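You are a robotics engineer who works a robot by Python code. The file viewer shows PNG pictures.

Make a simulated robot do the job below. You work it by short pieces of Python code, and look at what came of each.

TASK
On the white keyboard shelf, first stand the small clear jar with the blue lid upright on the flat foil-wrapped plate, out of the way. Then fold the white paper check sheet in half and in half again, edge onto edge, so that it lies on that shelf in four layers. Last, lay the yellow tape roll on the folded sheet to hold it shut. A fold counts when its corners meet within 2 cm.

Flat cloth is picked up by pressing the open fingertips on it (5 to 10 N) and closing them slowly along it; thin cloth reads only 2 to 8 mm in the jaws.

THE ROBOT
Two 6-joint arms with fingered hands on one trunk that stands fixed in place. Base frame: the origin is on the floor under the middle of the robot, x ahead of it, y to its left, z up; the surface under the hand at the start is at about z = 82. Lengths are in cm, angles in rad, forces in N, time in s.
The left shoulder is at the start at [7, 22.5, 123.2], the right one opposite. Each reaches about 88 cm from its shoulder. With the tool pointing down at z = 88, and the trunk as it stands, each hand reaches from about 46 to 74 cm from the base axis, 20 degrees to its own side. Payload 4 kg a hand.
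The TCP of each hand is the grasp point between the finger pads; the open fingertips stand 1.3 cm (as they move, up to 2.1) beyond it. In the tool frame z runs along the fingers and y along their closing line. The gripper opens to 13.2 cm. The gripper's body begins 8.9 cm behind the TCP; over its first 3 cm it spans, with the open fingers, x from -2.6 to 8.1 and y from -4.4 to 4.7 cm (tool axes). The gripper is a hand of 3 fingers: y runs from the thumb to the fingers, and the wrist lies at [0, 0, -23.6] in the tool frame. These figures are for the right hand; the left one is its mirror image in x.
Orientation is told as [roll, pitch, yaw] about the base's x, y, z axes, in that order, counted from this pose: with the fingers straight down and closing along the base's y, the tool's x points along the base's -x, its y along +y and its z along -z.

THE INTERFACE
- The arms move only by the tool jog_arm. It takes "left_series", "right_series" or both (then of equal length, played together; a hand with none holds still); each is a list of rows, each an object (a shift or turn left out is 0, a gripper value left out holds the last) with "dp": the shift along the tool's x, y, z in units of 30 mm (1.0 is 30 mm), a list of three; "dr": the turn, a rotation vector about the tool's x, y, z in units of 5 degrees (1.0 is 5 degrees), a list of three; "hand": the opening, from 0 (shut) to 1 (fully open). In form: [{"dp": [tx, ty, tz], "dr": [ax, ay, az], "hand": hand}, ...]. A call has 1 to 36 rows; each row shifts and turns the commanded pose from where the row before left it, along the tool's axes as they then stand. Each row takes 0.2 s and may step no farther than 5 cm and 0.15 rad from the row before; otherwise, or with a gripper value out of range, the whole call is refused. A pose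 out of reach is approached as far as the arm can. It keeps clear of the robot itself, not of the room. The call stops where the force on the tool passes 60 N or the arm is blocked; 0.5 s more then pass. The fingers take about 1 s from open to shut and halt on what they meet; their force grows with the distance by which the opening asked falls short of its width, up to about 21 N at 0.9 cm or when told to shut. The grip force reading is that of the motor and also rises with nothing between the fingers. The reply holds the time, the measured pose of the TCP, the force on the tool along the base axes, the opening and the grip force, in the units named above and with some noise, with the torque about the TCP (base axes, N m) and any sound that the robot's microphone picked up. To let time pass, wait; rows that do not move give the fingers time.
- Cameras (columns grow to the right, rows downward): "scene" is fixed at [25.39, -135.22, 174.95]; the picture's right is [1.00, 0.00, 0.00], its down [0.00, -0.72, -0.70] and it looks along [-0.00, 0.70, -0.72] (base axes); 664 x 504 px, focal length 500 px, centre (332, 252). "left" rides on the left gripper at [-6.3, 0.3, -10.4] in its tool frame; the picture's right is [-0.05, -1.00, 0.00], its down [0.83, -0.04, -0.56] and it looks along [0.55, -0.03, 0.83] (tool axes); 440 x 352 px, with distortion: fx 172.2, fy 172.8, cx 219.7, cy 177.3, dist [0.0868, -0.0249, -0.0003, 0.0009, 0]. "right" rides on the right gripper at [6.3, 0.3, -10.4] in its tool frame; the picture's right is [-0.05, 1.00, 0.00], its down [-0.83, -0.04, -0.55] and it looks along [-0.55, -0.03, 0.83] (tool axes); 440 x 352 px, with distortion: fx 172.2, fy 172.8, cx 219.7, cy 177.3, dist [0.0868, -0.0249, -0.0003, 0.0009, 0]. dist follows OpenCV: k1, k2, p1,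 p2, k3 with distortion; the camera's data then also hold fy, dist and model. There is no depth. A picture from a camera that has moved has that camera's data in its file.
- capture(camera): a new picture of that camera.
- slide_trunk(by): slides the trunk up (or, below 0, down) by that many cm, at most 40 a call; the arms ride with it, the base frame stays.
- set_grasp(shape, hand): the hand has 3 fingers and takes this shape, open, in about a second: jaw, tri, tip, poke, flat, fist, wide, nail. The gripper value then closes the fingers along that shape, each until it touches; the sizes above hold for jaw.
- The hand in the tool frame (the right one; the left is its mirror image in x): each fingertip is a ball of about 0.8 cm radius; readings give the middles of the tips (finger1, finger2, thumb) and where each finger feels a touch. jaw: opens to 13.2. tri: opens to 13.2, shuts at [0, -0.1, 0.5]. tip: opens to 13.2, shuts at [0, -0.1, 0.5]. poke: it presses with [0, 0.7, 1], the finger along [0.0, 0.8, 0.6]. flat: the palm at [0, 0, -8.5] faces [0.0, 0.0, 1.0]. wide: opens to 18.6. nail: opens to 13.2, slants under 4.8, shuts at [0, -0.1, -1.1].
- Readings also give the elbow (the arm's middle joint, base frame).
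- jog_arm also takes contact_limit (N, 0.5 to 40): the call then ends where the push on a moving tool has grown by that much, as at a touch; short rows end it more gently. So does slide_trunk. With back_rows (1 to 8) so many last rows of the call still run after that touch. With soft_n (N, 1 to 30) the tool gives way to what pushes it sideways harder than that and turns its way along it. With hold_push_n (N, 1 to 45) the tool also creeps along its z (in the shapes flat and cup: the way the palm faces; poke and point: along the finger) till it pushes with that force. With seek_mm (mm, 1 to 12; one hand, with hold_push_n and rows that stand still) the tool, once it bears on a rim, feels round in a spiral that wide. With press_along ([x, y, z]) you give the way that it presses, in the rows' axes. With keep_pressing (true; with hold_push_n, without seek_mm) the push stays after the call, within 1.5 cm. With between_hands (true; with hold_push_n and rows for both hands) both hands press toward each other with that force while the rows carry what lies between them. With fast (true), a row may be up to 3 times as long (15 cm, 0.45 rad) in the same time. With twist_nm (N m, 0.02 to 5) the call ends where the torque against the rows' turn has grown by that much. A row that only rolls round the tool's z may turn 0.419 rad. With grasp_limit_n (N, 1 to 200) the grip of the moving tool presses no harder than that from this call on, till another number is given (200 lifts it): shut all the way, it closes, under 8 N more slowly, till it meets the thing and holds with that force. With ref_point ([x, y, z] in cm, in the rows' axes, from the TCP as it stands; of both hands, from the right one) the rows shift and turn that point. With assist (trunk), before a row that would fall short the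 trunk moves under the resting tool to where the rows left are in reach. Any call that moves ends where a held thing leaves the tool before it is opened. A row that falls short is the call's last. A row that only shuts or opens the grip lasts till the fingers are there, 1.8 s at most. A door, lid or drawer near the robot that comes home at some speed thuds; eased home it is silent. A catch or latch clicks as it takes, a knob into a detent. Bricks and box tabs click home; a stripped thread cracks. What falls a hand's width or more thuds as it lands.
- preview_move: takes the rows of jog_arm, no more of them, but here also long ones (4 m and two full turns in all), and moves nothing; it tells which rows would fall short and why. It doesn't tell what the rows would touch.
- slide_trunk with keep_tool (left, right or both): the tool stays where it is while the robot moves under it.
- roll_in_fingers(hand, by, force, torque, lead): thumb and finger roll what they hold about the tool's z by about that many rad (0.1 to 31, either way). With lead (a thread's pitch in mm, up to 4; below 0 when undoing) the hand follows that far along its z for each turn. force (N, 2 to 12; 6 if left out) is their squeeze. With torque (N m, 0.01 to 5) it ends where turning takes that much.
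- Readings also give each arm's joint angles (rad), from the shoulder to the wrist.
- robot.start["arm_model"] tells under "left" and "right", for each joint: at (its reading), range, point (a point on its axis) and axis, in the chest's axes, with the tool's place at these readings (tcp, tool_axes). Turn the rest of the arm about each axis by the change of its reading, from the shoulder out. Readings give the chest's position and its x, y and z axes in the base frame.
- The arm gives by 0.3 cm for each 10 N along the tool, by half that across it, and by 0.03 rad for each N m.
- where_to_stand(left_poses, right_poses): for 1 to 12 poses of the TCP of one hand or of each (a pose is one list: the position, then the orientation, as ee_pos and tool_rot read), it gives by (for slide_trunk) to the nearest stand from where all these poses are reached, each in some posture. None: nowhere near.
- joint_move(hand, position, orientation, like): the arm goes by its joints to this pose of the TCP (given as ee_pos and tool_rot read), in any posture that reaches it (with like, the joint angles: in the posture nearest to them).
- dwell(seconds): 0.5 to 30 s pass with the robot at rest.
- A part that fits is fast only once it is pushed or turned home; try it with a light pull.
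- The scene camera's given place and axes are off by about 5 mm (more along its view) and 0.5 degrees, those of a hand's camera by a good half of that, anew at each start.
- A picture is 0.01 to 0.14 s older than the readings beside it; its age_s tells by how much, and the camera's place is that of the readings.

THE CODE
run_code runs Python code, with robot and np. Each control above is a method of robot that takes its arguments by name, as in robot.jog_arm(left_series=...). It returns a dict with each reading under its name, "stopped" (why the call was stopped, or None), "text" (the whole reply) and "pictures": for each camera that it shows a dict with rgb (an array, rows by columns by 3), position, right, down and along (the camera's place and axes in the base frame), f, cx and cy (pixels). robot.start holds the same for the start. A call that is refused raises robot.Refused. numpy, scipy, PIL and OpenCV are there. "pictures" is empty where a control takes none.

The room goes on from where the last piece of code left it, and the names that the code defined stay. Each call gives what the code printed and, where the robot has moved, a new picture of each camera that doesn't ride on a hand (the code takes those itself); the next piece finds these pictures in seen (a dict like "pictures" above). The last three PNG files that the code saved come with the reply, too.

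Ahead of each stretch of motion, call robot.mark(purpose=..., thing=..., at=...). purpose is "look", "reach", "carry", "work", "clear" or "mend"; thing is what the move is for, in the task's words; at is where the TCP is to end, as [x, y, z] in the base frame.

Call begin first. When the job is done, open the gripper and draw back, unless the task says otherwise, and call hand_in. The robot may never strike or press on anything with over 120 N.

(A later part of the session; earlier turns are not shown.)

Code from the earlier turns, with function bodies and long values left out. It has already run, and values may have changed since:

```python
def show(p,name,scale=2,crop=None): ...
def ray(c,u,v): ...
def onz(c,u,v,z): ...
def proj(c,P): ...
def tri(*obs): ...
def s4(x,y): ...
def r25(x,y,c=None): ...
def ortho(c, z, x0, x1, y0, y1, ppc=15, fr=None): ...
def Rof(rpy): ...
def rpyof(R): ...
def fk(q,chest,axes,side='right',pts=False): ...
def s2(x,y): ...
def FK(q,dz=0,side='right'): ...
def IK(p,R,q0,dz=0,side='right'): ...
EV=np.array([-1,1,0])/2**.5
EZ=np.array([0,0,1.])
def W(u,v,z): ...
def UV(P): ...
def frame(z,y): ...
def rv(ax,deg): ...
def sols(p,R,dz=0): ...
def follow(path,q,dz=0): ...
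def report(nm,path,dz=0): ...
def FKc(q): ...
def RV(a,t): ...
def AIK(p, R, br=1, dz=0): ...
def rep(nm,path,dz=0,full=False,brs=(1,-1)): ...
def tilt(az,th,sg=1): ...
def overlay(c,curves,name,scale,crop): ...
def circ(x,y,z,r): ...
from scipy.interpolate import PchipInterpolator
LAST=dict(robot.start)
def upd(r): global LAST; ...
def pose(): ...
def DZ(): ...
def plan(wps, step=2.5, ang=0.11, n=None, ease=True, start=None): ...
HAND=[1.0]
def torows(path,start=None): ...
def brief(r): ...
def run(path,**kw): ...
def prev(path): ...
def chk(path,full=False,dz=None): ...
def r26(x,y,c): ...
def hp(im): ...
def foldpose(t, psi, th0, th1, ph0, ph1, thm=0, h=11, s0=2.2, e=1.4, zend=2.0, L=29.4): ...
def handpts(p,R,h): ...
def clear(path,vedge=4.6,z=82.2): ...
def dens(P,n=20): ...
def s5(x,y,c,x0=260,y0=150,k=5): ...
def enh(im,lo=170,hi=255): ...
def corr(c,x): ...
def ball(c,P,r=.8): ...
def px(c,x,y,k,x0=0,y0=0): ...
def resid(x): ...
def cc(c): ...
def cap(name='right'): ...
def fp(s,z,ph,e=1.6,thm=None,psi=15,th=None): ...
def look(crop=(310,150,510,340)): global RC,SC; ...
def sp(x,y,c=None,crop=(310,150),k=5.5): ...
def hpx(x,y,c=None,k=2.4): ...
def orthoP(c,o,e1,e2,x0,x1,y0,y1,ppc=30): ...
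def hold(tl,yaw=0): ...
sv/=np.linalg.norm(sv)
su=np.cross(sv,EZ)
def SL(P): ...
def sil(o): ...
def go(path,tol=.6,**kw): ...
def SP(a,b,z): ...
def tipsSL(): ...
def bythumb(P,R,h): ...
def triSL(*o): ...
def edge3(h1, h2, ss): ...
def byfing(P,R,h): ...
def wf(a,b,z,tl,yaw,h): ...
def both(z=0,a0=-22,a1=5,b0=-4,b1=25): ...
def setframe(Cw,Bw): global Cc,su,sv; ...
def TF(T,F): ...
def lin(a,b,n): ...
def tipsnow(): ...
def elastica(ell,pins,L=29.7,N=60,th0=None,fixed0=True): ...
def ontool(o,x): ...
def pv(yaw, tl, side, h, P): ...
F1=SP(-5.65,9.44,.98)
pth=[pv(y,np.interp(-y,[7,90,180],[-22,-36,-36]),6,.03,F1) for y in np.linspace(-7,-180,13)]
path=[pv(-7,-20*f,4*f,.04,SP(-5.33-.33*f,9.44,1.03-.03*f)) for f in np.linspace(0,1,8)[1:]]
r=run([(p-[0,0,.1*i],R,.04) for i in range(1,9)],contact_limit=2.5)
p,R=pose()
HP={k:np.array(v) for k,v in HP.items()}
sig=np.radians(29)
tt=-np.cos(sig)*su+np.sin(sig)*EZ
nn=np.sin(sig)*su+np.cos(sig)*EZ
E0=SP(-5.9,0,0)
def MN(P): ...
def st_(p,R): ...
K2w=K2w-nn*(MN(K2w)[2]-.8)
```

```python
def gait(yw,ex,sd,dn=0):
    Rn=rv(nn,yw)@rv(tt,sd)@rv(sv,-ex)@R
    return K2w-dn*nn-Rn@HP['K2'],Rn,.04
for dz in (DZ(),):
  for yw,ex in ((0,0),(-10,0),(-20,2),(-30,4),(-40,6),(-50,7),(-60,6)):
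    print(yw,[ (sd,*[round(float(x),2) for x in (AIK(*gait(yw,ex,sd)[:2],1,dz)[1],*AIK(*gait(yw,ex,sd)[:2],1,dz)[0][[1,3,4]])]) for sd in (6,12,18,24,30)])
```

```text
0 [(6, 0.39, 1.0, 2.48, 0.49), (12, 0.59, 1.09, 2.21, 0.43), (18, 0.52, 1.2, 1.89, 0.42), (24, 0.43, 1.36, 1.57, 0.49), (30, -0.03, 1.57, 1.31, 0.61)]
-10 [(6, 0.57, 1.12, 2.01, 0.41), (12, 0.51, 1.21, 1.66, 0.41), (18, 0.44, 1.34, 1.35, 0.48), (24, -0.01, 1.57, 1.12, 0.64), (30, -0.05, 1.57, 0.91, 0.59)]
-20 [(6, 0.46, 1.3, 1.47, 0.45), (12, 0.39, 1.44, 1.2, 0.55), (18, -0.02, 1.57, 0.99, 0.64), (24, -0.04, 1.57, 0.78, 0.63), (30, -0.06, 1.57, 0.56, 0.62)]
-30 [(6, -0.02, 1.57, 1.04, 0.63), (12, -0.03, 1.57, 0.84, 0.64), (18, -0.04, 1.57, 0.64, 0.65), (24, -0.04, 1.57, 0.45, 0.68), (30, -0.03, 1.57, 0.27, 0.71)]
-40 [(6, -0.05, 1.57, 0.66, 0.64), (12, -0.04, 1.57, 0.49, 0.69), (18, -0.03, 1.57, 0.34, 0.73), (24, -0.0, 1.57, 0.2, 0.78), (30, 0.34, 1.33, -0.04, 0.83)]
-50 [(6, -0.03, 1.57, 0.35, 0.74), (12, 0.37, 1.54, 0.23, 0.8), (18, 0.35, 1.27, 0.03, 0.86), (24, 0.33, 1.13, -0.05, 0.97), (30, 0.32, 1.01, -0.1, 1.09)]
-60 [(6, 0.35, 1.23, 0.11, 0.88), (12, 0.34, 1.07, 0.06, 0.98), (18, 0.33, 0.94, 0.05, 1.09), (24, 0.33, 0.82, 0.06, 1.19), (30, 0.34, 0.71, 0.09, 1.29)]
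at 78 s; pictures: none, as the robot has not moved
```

```python
KF=[(0,0,0),(-3,0,8),(-15,2,13),(-30,5,15),(-45,7,16),(-58,7,16)]
def interp(K,n):
    K=np.array(K,float);s=np.r_[0,np.cumsum(np.linalg.norm(np.diff(K,axis=0),axis=1))]
    return PchipInterpolator(s,K)(np.linspace(0,s[-1],n+1))[1:]
pth=[gait(*k) for k in interp(KF,16)]
for dz in (-.5,.7):
    print(dz,AIK(p,R,1,dz)[:2]);chk(pth,True,dz)
```

```text
-0.5 (array([ 2.21,  0.91,  1.6 ,  2.75,  0.54, -1.43]), np.float64(0.10906317655977604))
[[  2.25   0.97   1.67   2.59   0.45  -1.36   0.27   0.01   6.65 131.41]
 [  2.29   1.02   1.73   2.38   0.39  -1.21   0.48  -1.81   7.06 131.12]
 [  2.33   1.08   1.78   2.13   0.35  -0.99   0.63  -3.58   7.49 130.57]
 [  2.38   1.16   1.83   1.79   0.33  -0.7    0.59  -5.72   8.1  129.57]
 [  2.42   1.24   1.88   1.46   0.35  -0.4    0.55  -7.82   8.83 128.21]
 [  2.46   1.32   1.92   1.21   0.39  -0.19   0.51  -9.63   9.59 126.68]
 [  2.51   1.42   1.96   1.02   0.46  -0.05   0.46 -11.53  10.61 124.59]
 [  2.59   1.57   1.99   0.89   0.58  -0.03  -0.   -13.82  12.36 120.89]
 [  2.56   1.57   2.02   0.72   0.58   0.17  -0.01 -13.85  12.39 120.82]
 [  2.54   1.57   2.05   0.56   0.6    0.35  -0.01 -13.88  12.42 120.76]
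 [  2.51   1.57   2.08   0.41   0.64   0.51  -0.01 -13.91  12.46 120.7 ]
 [  2.42   1.46   2.1    0.21   0.66   0.84   0.41 -12.13  10.98 123.2 ]
 [  2.32   1.31   2.12   0.06   0.73   1.16   0.4   -9.05   9.13 125.82]
 [  2.25   1.19   2.13  -0.01   0.82   1.38   0.38  -6.02   7.79 127.4 ]
 [  2.18   1.09   2.14  -0.04   0.92   1.56   0.37  -2.94   6.76 128.42]
 [  2.12   0.98   2.15  -0.02   1.02   1.7    0.36   0.2    6.01 129.04]]
rows 16 margin -0.01@9 top elbow uvz [  0.01   6.65 131.41] end q [ 2.12  0.98  2.15 -0.02  1.02  1.7 ]
0.7 (array([ 2.16,  0.89,  1.58,  2.83,  0.52, -1.49]), np.float64(0.03381424499845087))
[[  2.2    0.94   1.65   2.68   0.42  -1.43   0.18   1.07   6.28 132.17]
 [  2.24   0.99   1.71   2.48   0.35  -1.29   0.38  -0.62   6.63 132.02]
 [  2.27   1.04   1.76   2.23   0.29  -1.07   0.63  -2.25   7.   131.65]
 [  2.31   1.11   1.81   1.85   0.26  -0.73   0.66  -4.18   7.49 130.93]
 [  2.34   1.18   1.86   1.44   0.26  -0.34   0.62  -6.01   8.05 130.  ]
 [  2.37   1.24   1.9    1.12   0.29  -0.04   0.6   -7.48   8.57 129.04]
 [  2.39   1.29   1.94   0.88   0.34   0.18   0.58  -8.82   9.12 127.98]
 [  2.4    1.34   1.97   0.68   0.39   0.36   0.54  -9.92   9.64 126.94]
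 [  2.4    1.37   2.     0.51   0.44   0.54   0.51 -10.53   9.96 126.24]
 [  2.38   1.37   2.03   0.34   0.5    0.73   0.48 -10.47   9.91 126.12]
 [  2.34   1.34   2.05   0.17   0.56   0.95   0.46  -9.72   9.47 126.55]
 [  2.28   1.28   2.07   0.04   0.64   1.17   0.44  -8.17   8.67 127.39]
 [  2.22   1.19   2.09  -0.04   0.74   1.37   0.42  -5.92   7.7  128.36]
 [  2.17   1.1    2.11  -0.07   0.84   1.53   0.41  -3.31   6.79 129.13]
 [  2.11   1.01   2.12  -0.07   0.94   1.67   0.4   -0.55   6.06 129.65]
 [  2.06   0.92   2.12  -0.05   1.03   1.79   0.39   2.32   5.53 129.92]]
rows 16 margin 0.18@0 top elbow uvz [  1.07   6.28 132.17] end q [ 2.06  0.92  2.12 -0.05  1.03  1.79]
at 78 s; pictures: none, as the robot has not moved
```

```python
r=upd(robot.slide_trunk(by=2.1,keep_tool='right'));brief(r);print(st_(*pose()))
KF=[(0,0,0),(-3,2,8),(-15,4,13),(-30,6,15),(-45,7,16),(-58,7,16)]
ks=interp(KF,18)
pth=[gait(*k,dn=-.15-.15*max(0,1-i/3)) for i,k in enumerate(ks)];chk(pth)
robot.mark(purpose='mend',thing='white paper check sheet',at=pth[-1][0].tolist())
r=go(pth);print(st_(*pose()),tipsSL())
look();both()
```

```text
t 78.1 stop None p [ 49.4  -43.05  83.78] uvz [20.97 -5.9  83.78] rot [-0.297, -0.053, 2.582] F [0.0, -0.2, -0.1] w 0.44 gf 0.0 q [2.258, 0.934, 0.0, 1.618, 2.679, 0.569, -1.37] chest z 121.26
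t1(0.1 0.8) t2(-0.1 1.1) th(-1.5 2.7) K1(2.3 0.8) K2(2.1 1.0) P1(5.5 2.0) P2(5.3 2.3)
rows 18 margin -0.06@10 top elbow uvz [ -1.28   7.13 130.47] end q [2.21 1.07 2.18 0.01 1.01 1.58]
t 82.3 stop None p [ 49.44 -45.05  85.22] uvz [19.58 -7.35 85.22] rot [-0.672, 0.607, 1.713] F [-0.5, -0.1, -0.2] w 0.49 gf 0.0 q [2.171, 1.025, 0.0, 2.18, 0.002, 1.037, 1.641] chest z 121.55
t1(3.2 1.5) t2(1.1 1.1) th(1.3 3.2) K1(4.3 1.2) K2(2.1 0.8) P1(5.7 1.9) P2(3.6 1.5) [[-7.98  9.35  2.92]
 [-6.39 10.44  1.55]
 [-5.48  8.96  3.46]]
at 82 s; pictures: scene, r1.png, s.png, o1.png
```

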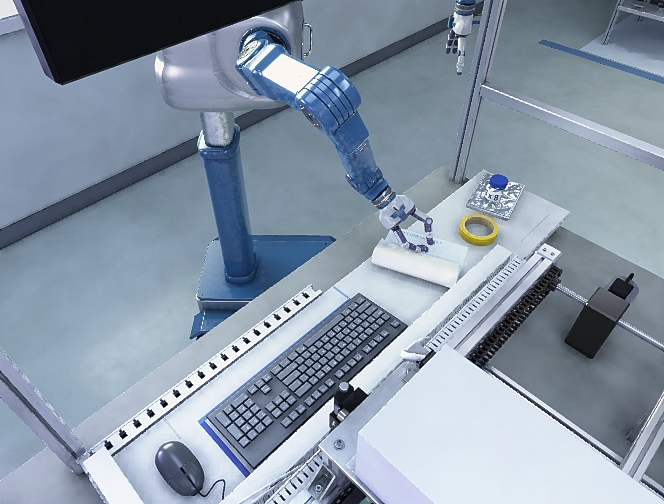

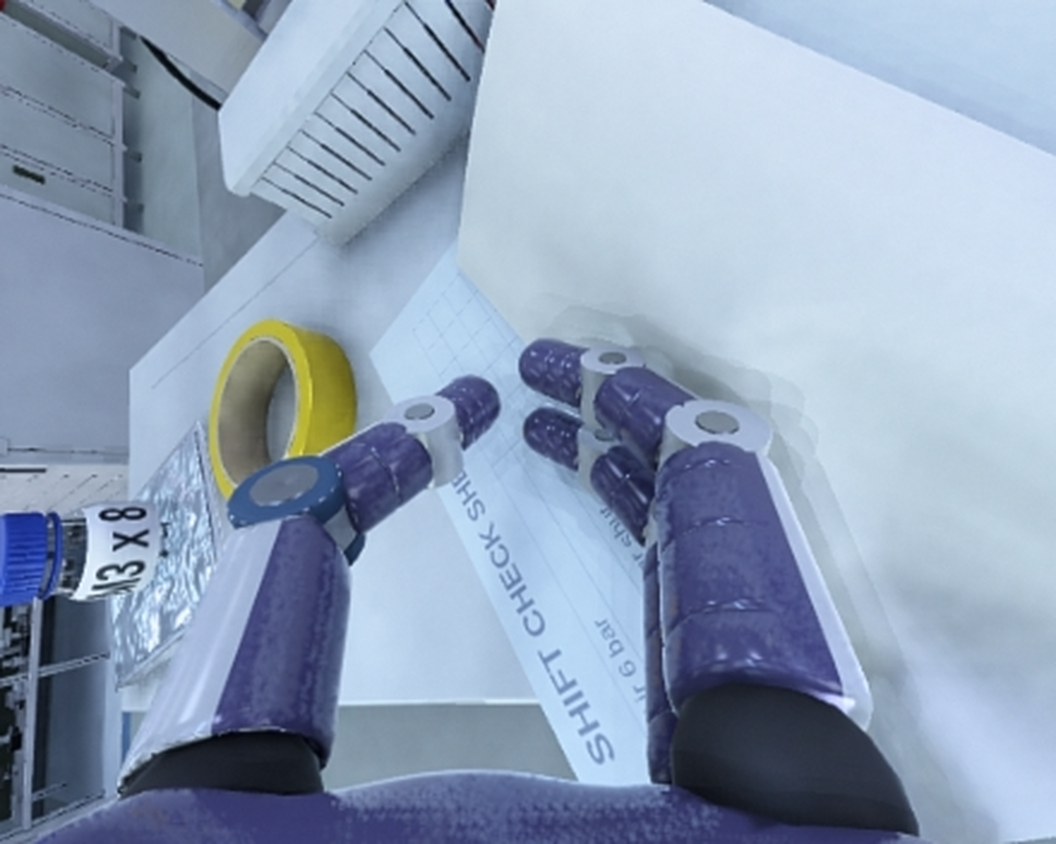

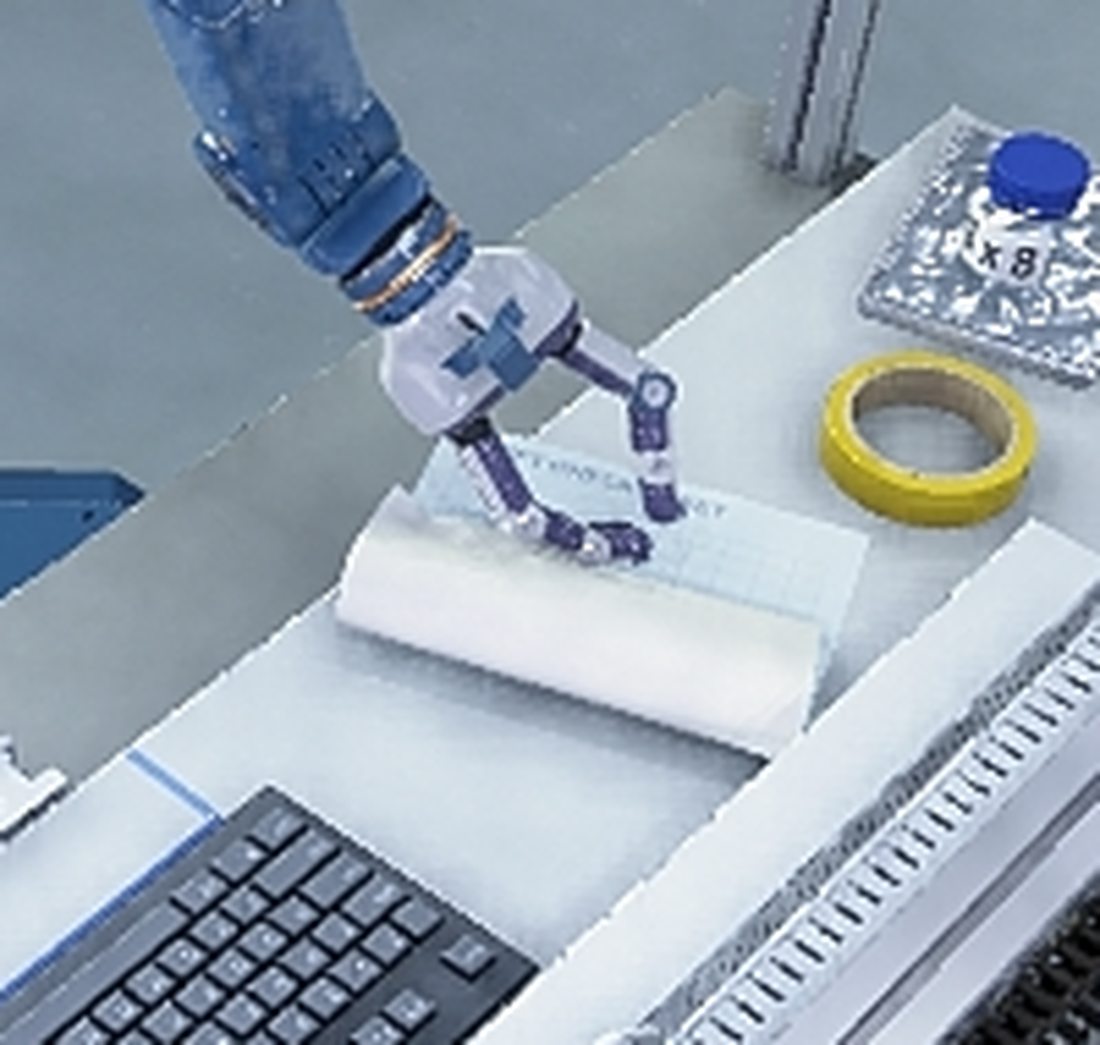

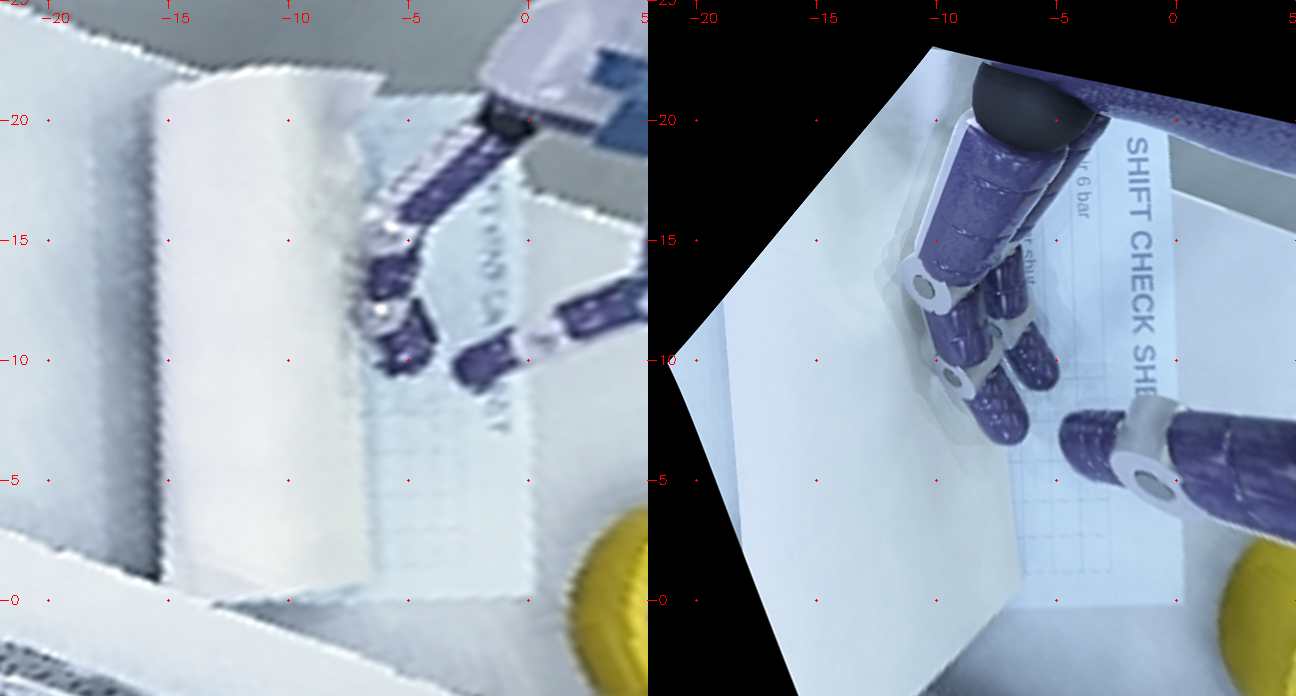

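```python
p,R=pose()
for k,v in HP.items(): print(k,SL(p+R@v))
for q in ((458,268),(520,335),(645,545)): print('edge',SL(onz(*hpx(*q),82.2)))
for o in (hpx(708,0),hpx(1055,157),sp(338,618),sp(560,695)): print('loop',sil(o))
x,z,th,F=elastica(5.8,[(0,-7.2,0)]);print(np.c_[x,z][::-3][:10].T,np.degrees(th[-1])-180,F)
x,z,th,F=elastica(5.8,[(3.5,-9.6,2.5)]);print(np.c_[x,z][::-3][:10].T,np.degrees(th[-1])-180,F)
```

```text
t1 [-8.02  9.31  2.85]
t2 [-6.33 10.42  1.49]
th [-5.49  8.95  3.47]
K1 [-9.08 11.25  3.1 ]
K2 [-7.41 12.34  1.71]
P1 [-9.97 14.29  4.44]
P2 [-8.3  15.39  3.05]
edge [-6.44  0.97  0.05]
edge [-7.1   5.87  0.05]
edge [-6.62 14.83  0.05]
loop [(-17.6, 3.3, 1.0), (-17.1, 4.2, 2.0), (-16.6, 5.2, 3.0), (-16.1, 6.2, 4.0), (-15.6, 7.2, 5.0)]
loop [(-18.3, 12.8, 1.0), (-17.7, 13.0, 2.0), (-17.2, 13.2, 3.0), (-16.6, 13.4, 4.0), (-16.0, 13.6, 5.0)]
loop [(-16.3, 20.8, 1.0), (-17.2, 20.5, 2.0), (-18.1, 20.2, 3.0), (-19.0, 20.0, 4.0), (-19.9, 19.7, 5.0)]
loop [(-16.5, 10.1, 1.0), (-17.4, 10.0, 2.0), (-18.3, 9.8, 3.0), (-19.2, 9.6, 4.0), (-20.1, 9.4, 5.0)]
[[ -7.19  -8.06  -8.97 -10.   -11.18 -12.55 -14.03 -15.34 -16.04 -15.8 ]
 [  0.01   1.22   2.39   3.46   4.35   4.92   4.96   4.3    3.01   1.57]] 54.719350521415436 [(np.float64(-1.6855883762421087), np.float64(-3.0319373884351037), np.float64(1.5015042122464248), np.float64(3.1271932466861445), np.float64(54.719350521415436))]
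[[ -7.08  -8.15  -9.23 -10.34 -11.54 -12.91 -14.38 -15.69 -16.32 -15.94]
 [  0.13   1.16   2.18   3.17   4.03   4.61   4.67   4.     2.69   1.28]] 43.98387976178864 [(np.float64(-2.15534262726802), np.float64(-5.525077617178642), np.float64(2.147680655583338), np.float64(5.528060448149979), np.float64(42.542256310552176))]
at 82 s; pictures: none, as the robot has not moved
```

```python
sig=np.radians(44);tt=-np.cos(sig)*su+np.sin(sig)*EZ;nn=np.sin(sig)*su+np.cos(sig)*EZ;E0=SP(-7.0,0,0)
print(st_(p,R))
K1w=p+R@HP['K1']
Ra=rv(nn,-20)@R;pa_=K1w-Ra@HP['K1'];print(st_(pa_,Ra),AIK(pa_,Ra,1,DZ())[:2])
Rb=rv(tt,-14)@rv(nn,-38)@R;pb_=K1w+.2*nn-Rb@HP['K1'];print(st_(pb_,Rb),AIK(pb_,Rb,1,DZ())[:2],SL(pb_+Rb@HP['t1']))
T1=SL(pb_+Rb@HP['t1'])
wc=pv(-105,-22,-12,.04,SP(T1[0]-.4,T1[1],2.3));print(st_(*wc[:2]),AIK(*wc[:2],1,DZ())[:2])
wd=pv(-110,-15,8,.04,SP(T1[0]-.9,T1[1],1.15));print([SL(wd[0]+wd[1]@v) for v in HP.values()],AIK(*wd[:2],1,DZ())[:2])
def planP(wps,ref,**kw):
    # interpolate so that the tool point ref goes smoothly
    p0,R0_=pose()
    pl=plan([(w[0]+w[1]@ref,)+tuple(w[1:]) for w in wps],start=(p0+R0_@ref,R0_),**kw)
    return [(a-b@ref,b,c) for a,b,c in pl]
pth=planP([(pa_,Ra),(pb_,Rb),wc,wd],HP['t1'],step=.6,ang=.09);chk(pth,True)
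```

```text
t1(2.7 1.3) t2(0.6 1.5) th(1.3 3.5) K1(3.7 0.8) K2(1.5 0.9) P1(5.2 1.1) P2(3.0 1.3)
t1(3.4 1.3) t2(1.0 1.5) th(2.3 3.5) K1(3.7 0.8) K2(1.2 0.9) P1(4.1 1.1) P2(1.7 1.3) (array([1.9 , 0.55, 2.13, 0.23, 1.43, 2.24]), np.float64(0.3875867292057307))
t1(4.1 1.0) t2(1.7 1.1) th(3.2 2.9) K1(3.7 1.0) K2(1.3 1.0) P1(3.0 2.1) P2(0.6 2.2) (array([1.86, 0.21, 1.95, 0.89, 1.28, 2.39]), np.float64(0.5670156340847896)) [-9.25  9.07  3.58]
t1(3.5 -0.2) t2(1.5 1.1) th(3.5 1.0) K1(3.6 1.0) K2(1.6 2.2) P1(4.5 3.4) P2(2.5 4.7) (array([2.24, 0.67, 1.86, 1.31, 0.62, 1.78]), np.float64(0.6523677660636795))
[array([-10.15,   9.06,   1.15]), array([-7.89,  8.22,  1.53]), array([-9.87,  6.63,  2.11]), array([-9.66, 10.89,  2.3 ]), array([-7.39, 10.07,  2.64]), array([-9.28, 13.03,  4.98]), array([-7.01, 12.2 ,  5.32])] (array([2.39, 1.07, 1.82, 1.46, 0.5 , 1.45]), np.float64(0.5769698845101248))
[[  2.16   1.02   2.18  -0.     1.05   1.66   0.33  -0.97   6.34 128.12]
 [  2.14   0.98   2.18  -0.     1.08   1.71   0.33   0.26   6.08 128.29]
 [  2.1    0.91   2.18   0.01   1.14   1.8    0.34   2.29   5.73 128.46]
 [  2.05   0.83   2.17   0.03   1.21   1.91   0.34   5.08   5.43 128.48]
 [  2.     0.73   2.16   0.09   1.3    2.04   0.35   8.54   5.32 128.19]
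 [  1.94   0.61   2.14   0.17   1.38   2.17   0.37  12.32   5.58 127.53]
 [  1.9    0.51   2.12   0.3    1.42   2.28   0.4   15.76   6.25 127.07]
 [  1.89   0.41   2.08   0.45   1.4    2.34   0.43  18.68   7.24 127.17]
 [  1.88   0.33   2.05   0.6    1.36   2.38   0.47  21.05   8.27 127.19]
 [  1.87   0.26   2.     0.75   1.32   2.39   0.51  22.98   9.27 127.12]
 [  1.86   0.21   1.95   0.89   1.28   2.39   0.57  24.54  10.19 126.95]
 [  1.92   0.24   1.96   0.89   1.2    2.37   0.55  23.42   9.88 128.61]
 [  1.97   0.28   1.98   0.9    1.11   2.35   0.54  21.96   9.5  130.15]
 [  2.02   0.33   1.98   0.91   1.03   2.31   0.53  20.29   9.11 131.48]
 [  2.07   0.38   1.98   0.94   0.95   2.26   0.54  18.46   8.72 132.57]
 [  2.11   0.44   1.97   0.97   0.88   2.2    0.55  16.51   8.36 133.41]
 [  2.15   0.49   1.95   1.02   0.81   2.12   0.56  14.5    8.03 134.01]
 [  2.19   0.55   1.93   1.09   0.74   2.03   0.59  12.5    7.75 134.35]
 [  2.21   0.61   1.9    1.19   0.68   1.92   0.62  10.56   7.51 134.48]
 [  2.24   0.66   1.86   1.31   0.63   1.79   0.65   8.73   7.33 134.4 ]
 [  2.27   0.75   1.86   1.32   0.59   1.73   0.65   5.88   7.15 134.01]
 [  2.31   0.84   1.85   1.34   0.56   1.67   0.66   2.97   7.13 133.31]
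 [  2.34   0.92   1.84   1.37   0.53   1.6    0.63   0.54   7.25 132.48]
 [  2.36   0.99   1.83   1.4    0.52   1.54   0.61  -1.31   7.44 131.69]
 [  2.38   1.03   1.82   1.43   0.51   1.49   0.59  -2.59   7.63 131.06]
 [  2.39   1.06   1.82   1.45   0.5    1.46   0.58  -3.35   7.76 130.65]
 [  2.39   1.07   1.82   1.46   0.5    1.45   0.58  -3.6    7.81 130.51]]
rows 27 margin 0.33@1 top elbow uvz [ 10.56   7.51 134.48] end q [2.39 1.07 1.82 1.46 0.5  1.45]
at 82 s; pictures: none, as the robot has not moved
```

```python
Rb=rv(tt,-15)@rv(nn,-24)@R;pb_=K1w+.15*nn-Rb@HP['K1'];print(st_(pb_,Rb),SL(pb_+Rb@HP['t1']))
T1=SL(pb_+Rb@HP['t1'])
wc=pv(-100,-22,-10,.04,SP(T1[0]-.55,T1[1],2.2));print(st_(*wc[:2]))
wd=pv(-110,-15,8,.04,SP(T1[0]-1.15,T1[1],1.2))
pth=planP([(pb_,Rb),wc,wd],HP['t1'],step=.6,ang=.1);chk(pth)
robot.mark(purpose='mend',thing='white paper check sheet',at=wd[0].tolist())
r=go(pth);print(tipsSL())
look();both()
```

```text
t1(3.6 0.9) t2(1.2 1.1) th(2.5 2.8) K1(3.7 0.9) K2(1.2 1.1) P1(3.8 2.2) P2(1.4 2.3) [-8.94  9.03  3.15]
t1(3.3 -0.1) t2(1.4 1.2) th(3.2 1.1) K1(3.6 0.9) K2(1.6 2.2) P1(4.6 3.2) P2(2.6 4.5)
rows 21 margin 0.33@0 top elbow uvz [  7.78   7.24 134.28] end q [2.39 1.06 1.81 1.46 0.5  1.45]
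t 87.0 stop None p [ 50.16 -48.69  84.45] uvz [ 17.52 -10.43  84.45] rot [-0.252, -0.13, 0.788] F [-0.4, 0.2, 0.1] w 0.49 gf 0.1 q [2.381, 1.042, 0.0, 1.803, 1.511, 0.492, 1.408] chest z 121.55
[[-10.13   8.79   1.42]
 [ -7.91   8.05   1.71]
 [ -9.8    6.37   2.26]]
at 87 s; pictures: scene, r1.png, s.png, o1.png
```

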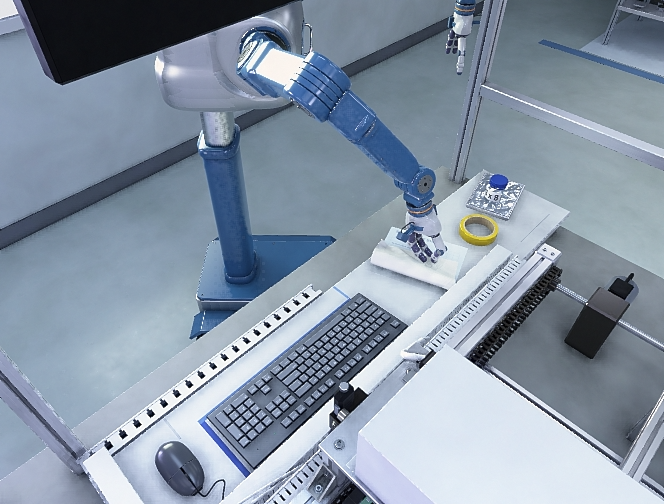

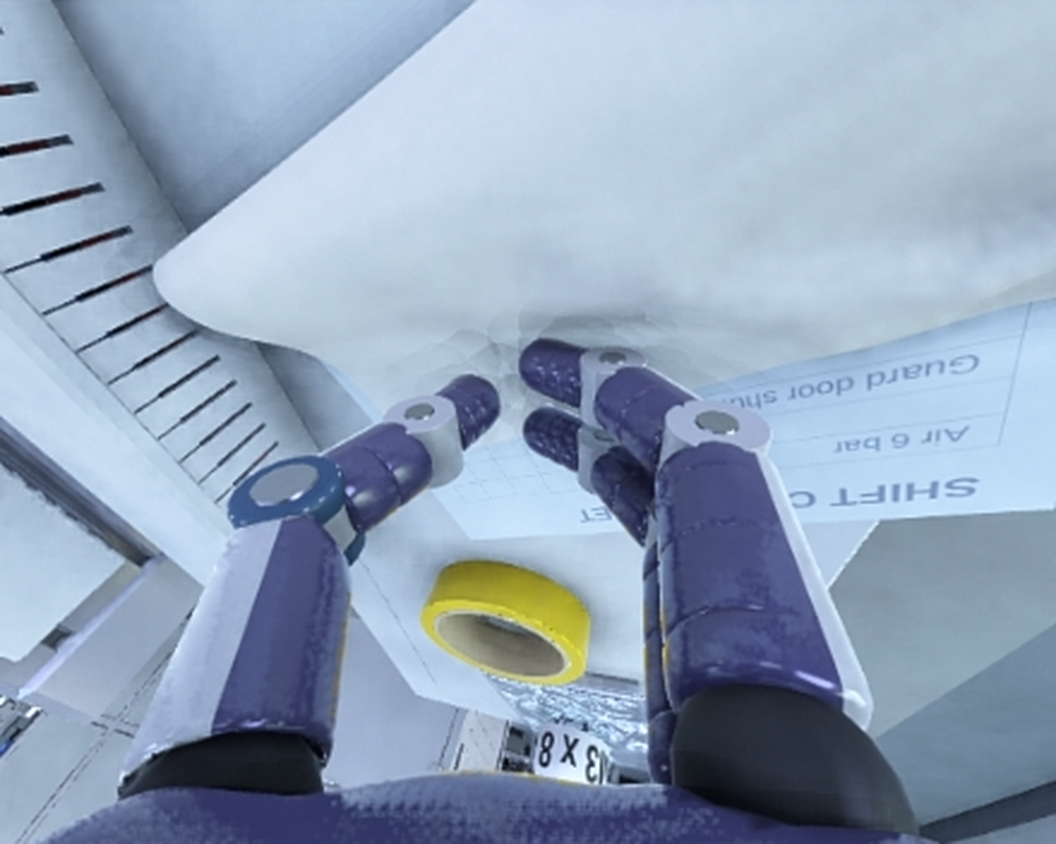

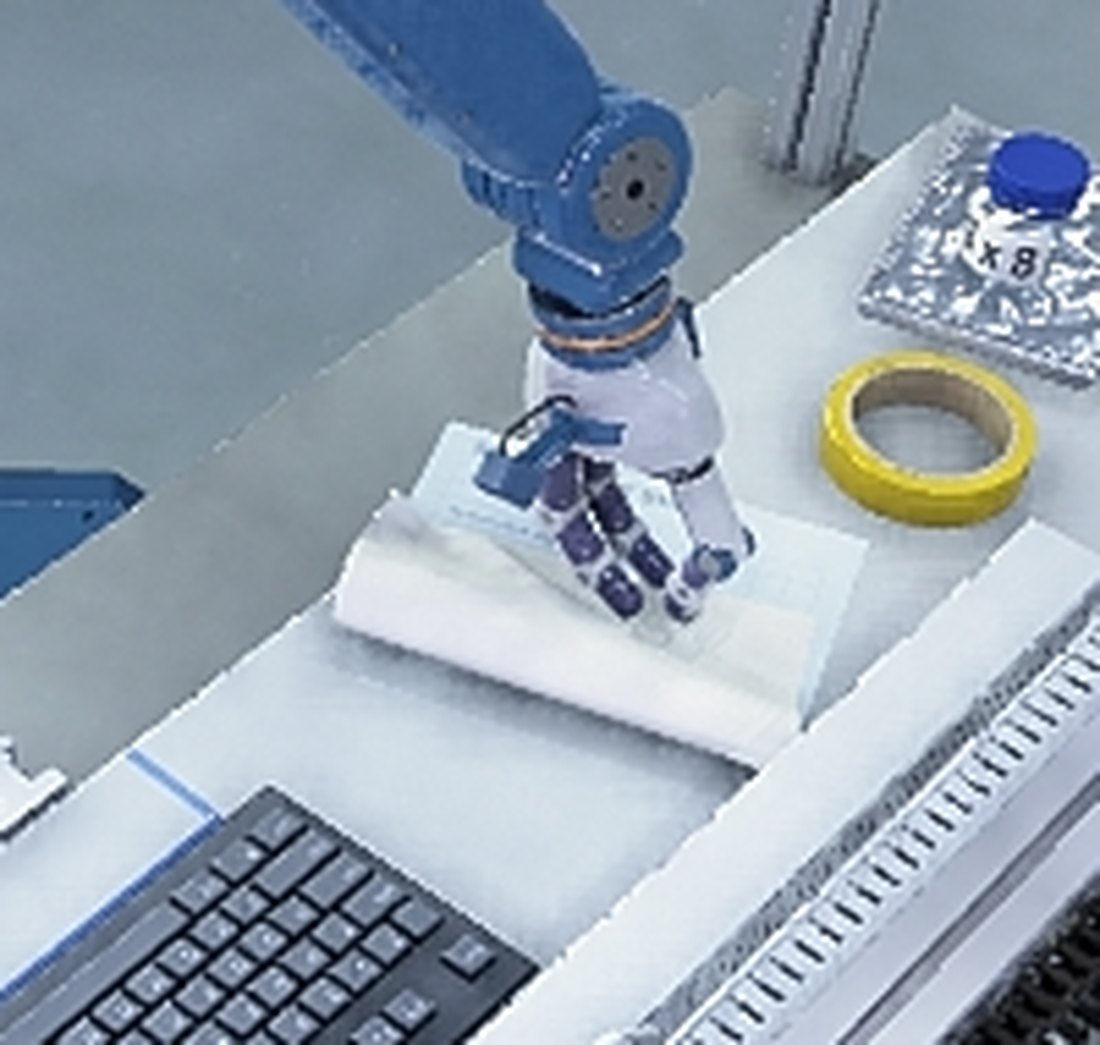

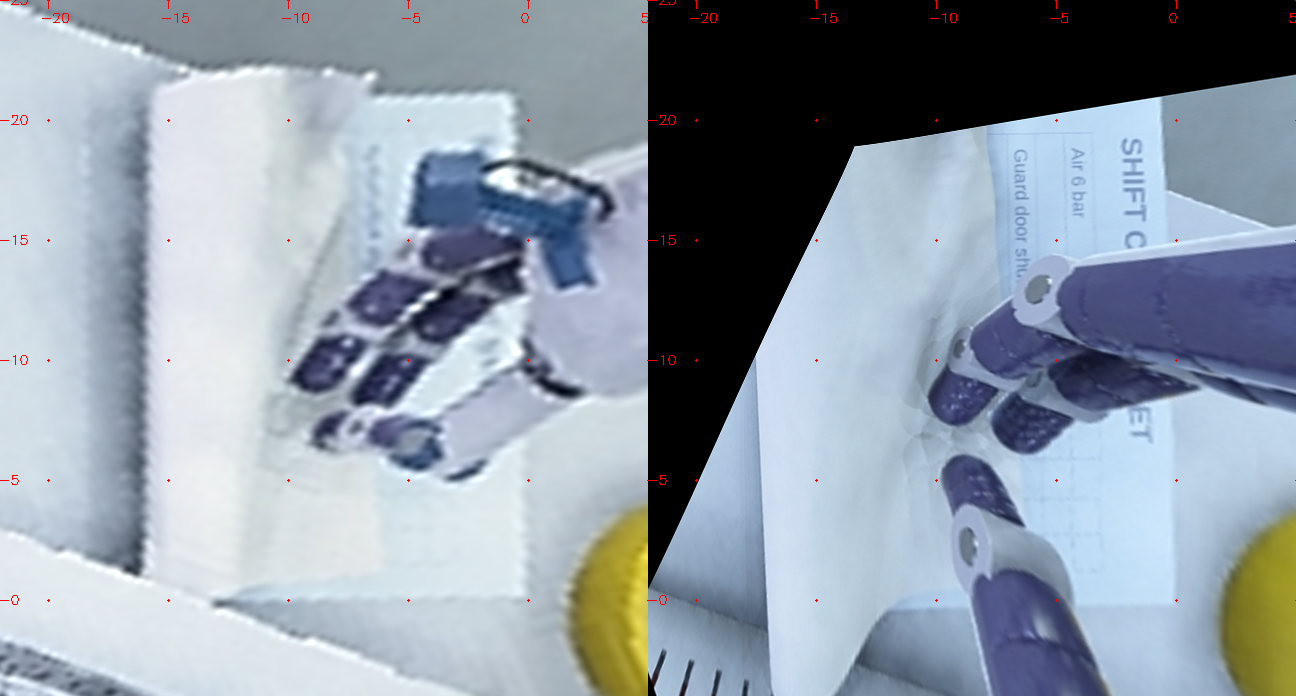

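```python
x,z,th,F=elastica(5.8,[(3.0,-10.1,0)]);print(np.c_[x,z][::-2][3:15].T, np.arange(0,60,2)[3:15]*.495)
for m_ in (10,11,12):
  for z_ in (5,4.5,4,3.3):
    row=[]
    for a_ in (-16,-14.5,-13,-11.5,-10.5):
        x,z,th,F=elastica(5.8,[(m_,a_,z_)]);H,V,T,N,sl=F[0]
        Ne=-300*np.minimum(z[-8:],0).sum()
        row.append('%5.2f(N%4.1f H%5.1f Ne%4.1f e%3.1f x%4.1f)'%(T/N if N>0 else 9,N,H,Ne,z[-1],x[-1]))
    print(m_,z_,*row)
```

```text
[[-10.07 -10.95 -11.71 -12.42 -13.15 -13.97 -14.91 -15.88 -16.65 -16.91 -16.57 -15.8 ]
 [  0.18   0.63   1.26   1.95   2.62   3.17   3.48   3.37   2.76   1.82   0.91   0.3 ]] [ 2.97  3.96  4.95  5.94  6.93  7.92  8.91  9.9  10.89 11.88 12.87 13.86]
10 5  0.28(N 9.2 H  9.5 Ne-0.0 e11.6 x-8.9)  0.17(N 6.4 H  4.6 Ne-0.0 e5.3 x-4.9)  0.09(N 5.5 H  1.8 Ne-0.0 e2.1 x-3.8)  0.04(N 3.7 H  0.1 Ne-0.0 e0.2 x-3.1)  0.12(N 3.6 H -0.0 Ne 0.7 e-0.0 x-2.1)
10 4.5 -0.07(N13.1 H 10.8 Ne-0.0 e9.2 x-7.6) -0.07(N12.5 H  5.2 Ne-0.0 e3.7 x-5.0) -0.01(N10.6 H  1.3 Ne-0.0 e0.8 x-4.1)  0.08(N 9.6 H  0.0 Ne 0.9 e-0.0 x-2.8)  0.14(N 8.9 H -0.3 Ne 1.6 e-0.0 x-1.8)
10 4 -0.23(N20.8 H 13.0 Ne-0.0 e7.0 x-6.9) -0.10(N20.2 H  5.3 Ne-0.0 e2.1 x-5.1)  0.01(N17.8 H  0.8 Ne 0.5 e-0.0 x-4.2)  0.11(N16.1 H -0.5 Ne 1.8 e-0.0 x-2.5)  0.16(N14.2 H -1.0 Ne 2.5 e-0.0 x-1.5)
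10 3.3 -0.26(N38.2 H 15.9 Ne-0.0 e4.1 x-6.5) -0.06(N34.6 H  3.8 Ne 0.1 e-0.0 x-5.5)  0.06(N31.4 H -0.3 Ne 1.9 e-0.0 x-3.8)  0.15(N25.7 H -2.4 Ne 3.1 e-0.0 x-2.2)  0.19(N21.9 H -2.9 Ne 3.6 e-0.0 x-1.2)
11 5 -1.98(N20.2 H 43.1 Ne-0.0 e4.7 x-26.5)  2.69(N 1.1 H  2.8 Ne-0.0 e5.7 x-4.2)  0.14(N 2.7 H  1.4 Ne-0.0 e1.7 x-3.1) -0.01(N 3.5 H  0.4 Ne 0.4 e-0.0 x-2.2)  0.10(N 4.4 H  0.4 Ne 1.3 e-0.0 x-1.1)
11 4.5 -1.56(N28.1 H 48.1 Ne-0.0 e6.5 x-26.3) -0.04(N 7.5 H  4.8 Ne-0.0 e4.1 x-4.2) -0.10(N 8.7 H  1.8 Ne-0.0 e0.4 x-3.4)  0.03(N10.5 H  0.9 Ne 1.3 e-0.0 x-1.8)  0.10(N10.2 H  0.4 Ne 2.0 e-0.0 x-0.7)
11 4 -0.15(N14.5 H 13.4 Ne-0.0 e10.3 x-7.7) -0.20(N16.3 H  6.7 Ne-0.0 e2.4 x-4.3) -0.07(N18.2 H  2.6 Ne 0.7 e-0.0 x-3.2)  0.05(N18.0 H  0.7 Ne 2.1 e-0.0 x-1.5)  0.11(N16.4 H -0.3 Ne 2.8 e-0.0 x-0.4)
11 3.3 -0.40(N28.9 H 19.6 Ne-0.0 e6.5 x-6.2) -0.18(N33.6 H  8.1 Ne-0.0 e0.1 x-4.7) -0.01(N34.6 H  2.7 Ne 1.9 e-0.0 x-2.8)  0.10(N29.3 H -1.0 Ne 3.2 e-0.0 x-1.2)  0.15(N25.3 H -2.4 Ne 3.8 e-0.0 x-0.2)
12 5 -5.54(N 6.2 H 34.7 Ne 1.9 e-0.0 x-26.6)  9.00(N-6.0 H -2.1 Ne-0.0 e6.5 x-3.7)  9.00(N-2.2 H -0.2 Ne-0.0 e1.5 x-2.5) -0.03(N 2.4 H  0.6 Ne 0.8 e-0.0 x-1.3)  0.05(N 4.4 H  0.8 Ne 1.7 e-0.0 x-0.0)
12 4.5 -7.29(N 6.4 H 46.8 Ne 1.4 e-0.0 x-26.7)  9.00(N-0.7 H  1.2 Ne-0.0 e4.8 x-3.6) -0.22(N 4.7 H  1.4 Ne-0.0 e0.2 x-2.8) -0.04(N10.3 H  1.8 Ne 1.6 e-0.0 x-0.9)  0.04(N10.9 H  1.2 Ne 2.4 e-0.0 x 0.3)
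12 4 -5.50(N10.9 H 59.5 Ne 0.8 e-0.0 x-26.8) -0.19(N 7.7 H  5.2 Ne-0.0 e3.2 x-3.6) -0.17(N15.7 H  4.2 Ne 0.7 e-0.0 x-2.5) -0.02(N19.0 H  2.3 Ne 2.3 e-0.0 x-0.5)  0.05(N18.1 H  0.8 Ne 3.0 e-0.0 x 0.6)
12 3.3 -3.61(N23.2 H 81.6 Ne 0.0 e-0.0 x-26.8) -0.33(N26.8 H 11.6 Ne-0.0 e0.9 x-3.8) -0.11(N35.7 H  6.7 Ne 1.8 e-0.0 x-2.0)  0.03(N33.2 H  1.1 Ne 3.2 e-0.0 x-0.2)  0.10(N28.8 H -1.1 Ne 3.8 e-0.0 x 0.9)
at 87 s; pictures: none, as the robot has not moved
```

```python
p,R=pose()
r=run([(p-[0,0,.15*i],R,.04) for i in range(1,9)],contact_limit=2.5);t=tipsSL();print(t)
F1=SP(*t[0])
KF=[(-110,-15,8,.04,0),(-135,-26,5,.12,.7),(-165,-36,4,.27,1.3),(-198,-39,3,.40,1.6)]
ks=interp(np.array(KF)*[1,1,1,100,10],14)/[1,1,1,100,10]
pth=[pv(y,tl,sd,h,F1+dv*EV) for y,tl,sd,h,dv in ks];chk(pth,True)
for w in pth[1::2]: print(SL(w[0]+w[1]@np.array([0,-(w[2]*6.6+.92),.42])-1.6*EV),SL(w[0]+w[1]@np.array([-1.22,(w[2]*6.6+.82),.54])-1.6*EV))
```

```text
t 89.0 stop stopped in row 7 (right hand): the force on the tool changed by as much as was asked; the commanded pose now lies on the row's line, as far along as the tool got p [ 49.97 -48.71  83.79] uvz [ 17.37 -10.31  83.79] rot [-0.25, -0.128, 0.788] F [-1.0, -0.1, 1.3] w 0.42 gf 0.1 q [2.356, 1.03, 0.0, 1.798, 1.501, 0.469, 1.429] chest z 121.55
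[[-10.17   8.84   0.79]
 [ -8.01   8.22   1.05]
 [ -9.89   6.54   1.59]]
[[  2.35   1.     1.85   1.27   0.51   1.79   0.62  -1.73   7.39 131.17]
 [  2.32   0.94   1.87   1.15   0.55   2.06   0.64   0.24   7.11 131.9 ]
 [  2.28   0.86   1.89   1.09   0.6    2.29   0.62   2.68   6.9  132.59]
 [  2.25   0.78   1.89   1.1    0.64   2.46   0.55   5.25   6.82 133.11]
 [  2.22   0.7    1.88   1.15   0.68   2.59   0.42   7.8    6.89 133.43]
 [  2.18   0.63   1.86   1.22   0.71   2.68   0.32  10.26   7.09 133.54]
 [  2.15   0.56   1.83   1.32   0.74   2.74   0.26  12.48   7.37 133.46]
 [  2.12   0.51   1.79   1.45   0.77   2.76   0.24  14.32   7.66 133.22]
 [  2.1    0.47   1.74   1.58   0.81   2.76   0.24  15.68   7.88 132.86]
 [  2.08   0.44   1.68   1.71   0.84   2.75   0.25  16.65   8.   132.4 ]
 [  2.05   0.42   1.62   1.84   0.89   2.73   0.27  17.39   8.05 131.83]
 [  2.03   0.41   1.55   1.96   0.94   2.72   0.28  17.89   8.   131.19]
 [  2.     0.41   1.48   2.08   0.99   2.71   0.29  18.14   7.87 130.49]
 [  1.98   0.41   1.41   2.18   1.05   2.7    0.3   18.14   7.66 129.79]]
rows 14 margin 0.24@7 top elbow uvz [ 10.26   7.09 133.54] end q [1.98 0.41 1.41 2.18 1.05 2.7 ]
[-10.99   4.99   2.02] [-8.53  6.4   1.08]
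[-11.74   5.16   2.46] [-8.73  6.29  1.03]
[-12.64   5.5    3.06] [-9.03  6.23  1.01]
[-13.6    6.1    3.78] [-9.4   6.21  0.99]
[-14.48   6.98   4.38] [-9.85  6.23  0.98]
[-15.15   8.16   4.92] [-10.36   6.33   0.96]
[-15.57   9.57   5.38] [-10.9    6.52   0.94]
at 89 s; pictures: scene
```

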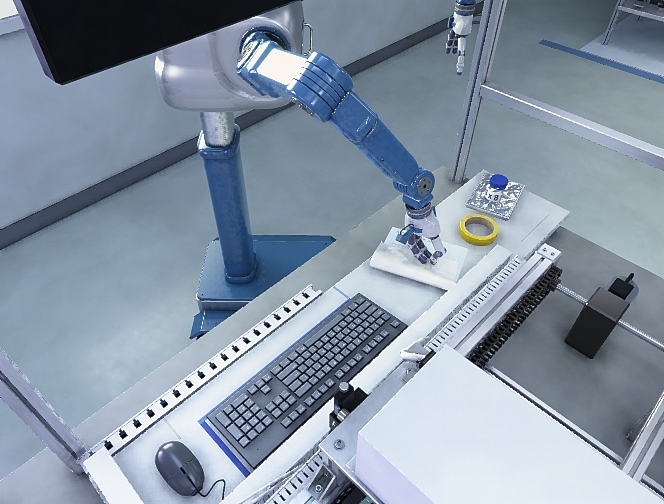

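```python
robot.mark(purpose='mend',thing='white paper check sheet',at=pth[-1][0].tolist())
ks=interp(np.array(KF)*[1,1,1,100,10],17)/[1,1,1,100,10]
pth=[pv(y,tl,sd,h,F1+dv*EV) for y,tl,sd,h,dv in ks]
dn=(rv(EZ,0)@pth[8][1].T@-EZ).tolist()
r=run(pth,hold_push_n=3,press_along=(pose()[1].T@-EZ).tolist());print(tipsSL())
look();both()
```

```text
t 92.9 stop None p [ 46.86 -49.79  85.56] uvz [14.4  -8.87 85.56] rot [-0.672, -0.059, -0.749] F [0.0, 0.1, 6.5] w 5.34 gf 0.0 q [1.983, 0.41, 0.0, 1.421, 2.18, 1.042, 2.712] chest z 121.63
[[ -9.06  10.28   0.63]
 [-10.     8.17   0.88]
 [-14.73  11.2    5.26]]
at 93 s; pictures: scene, r1.png, s.png, o1.png
```

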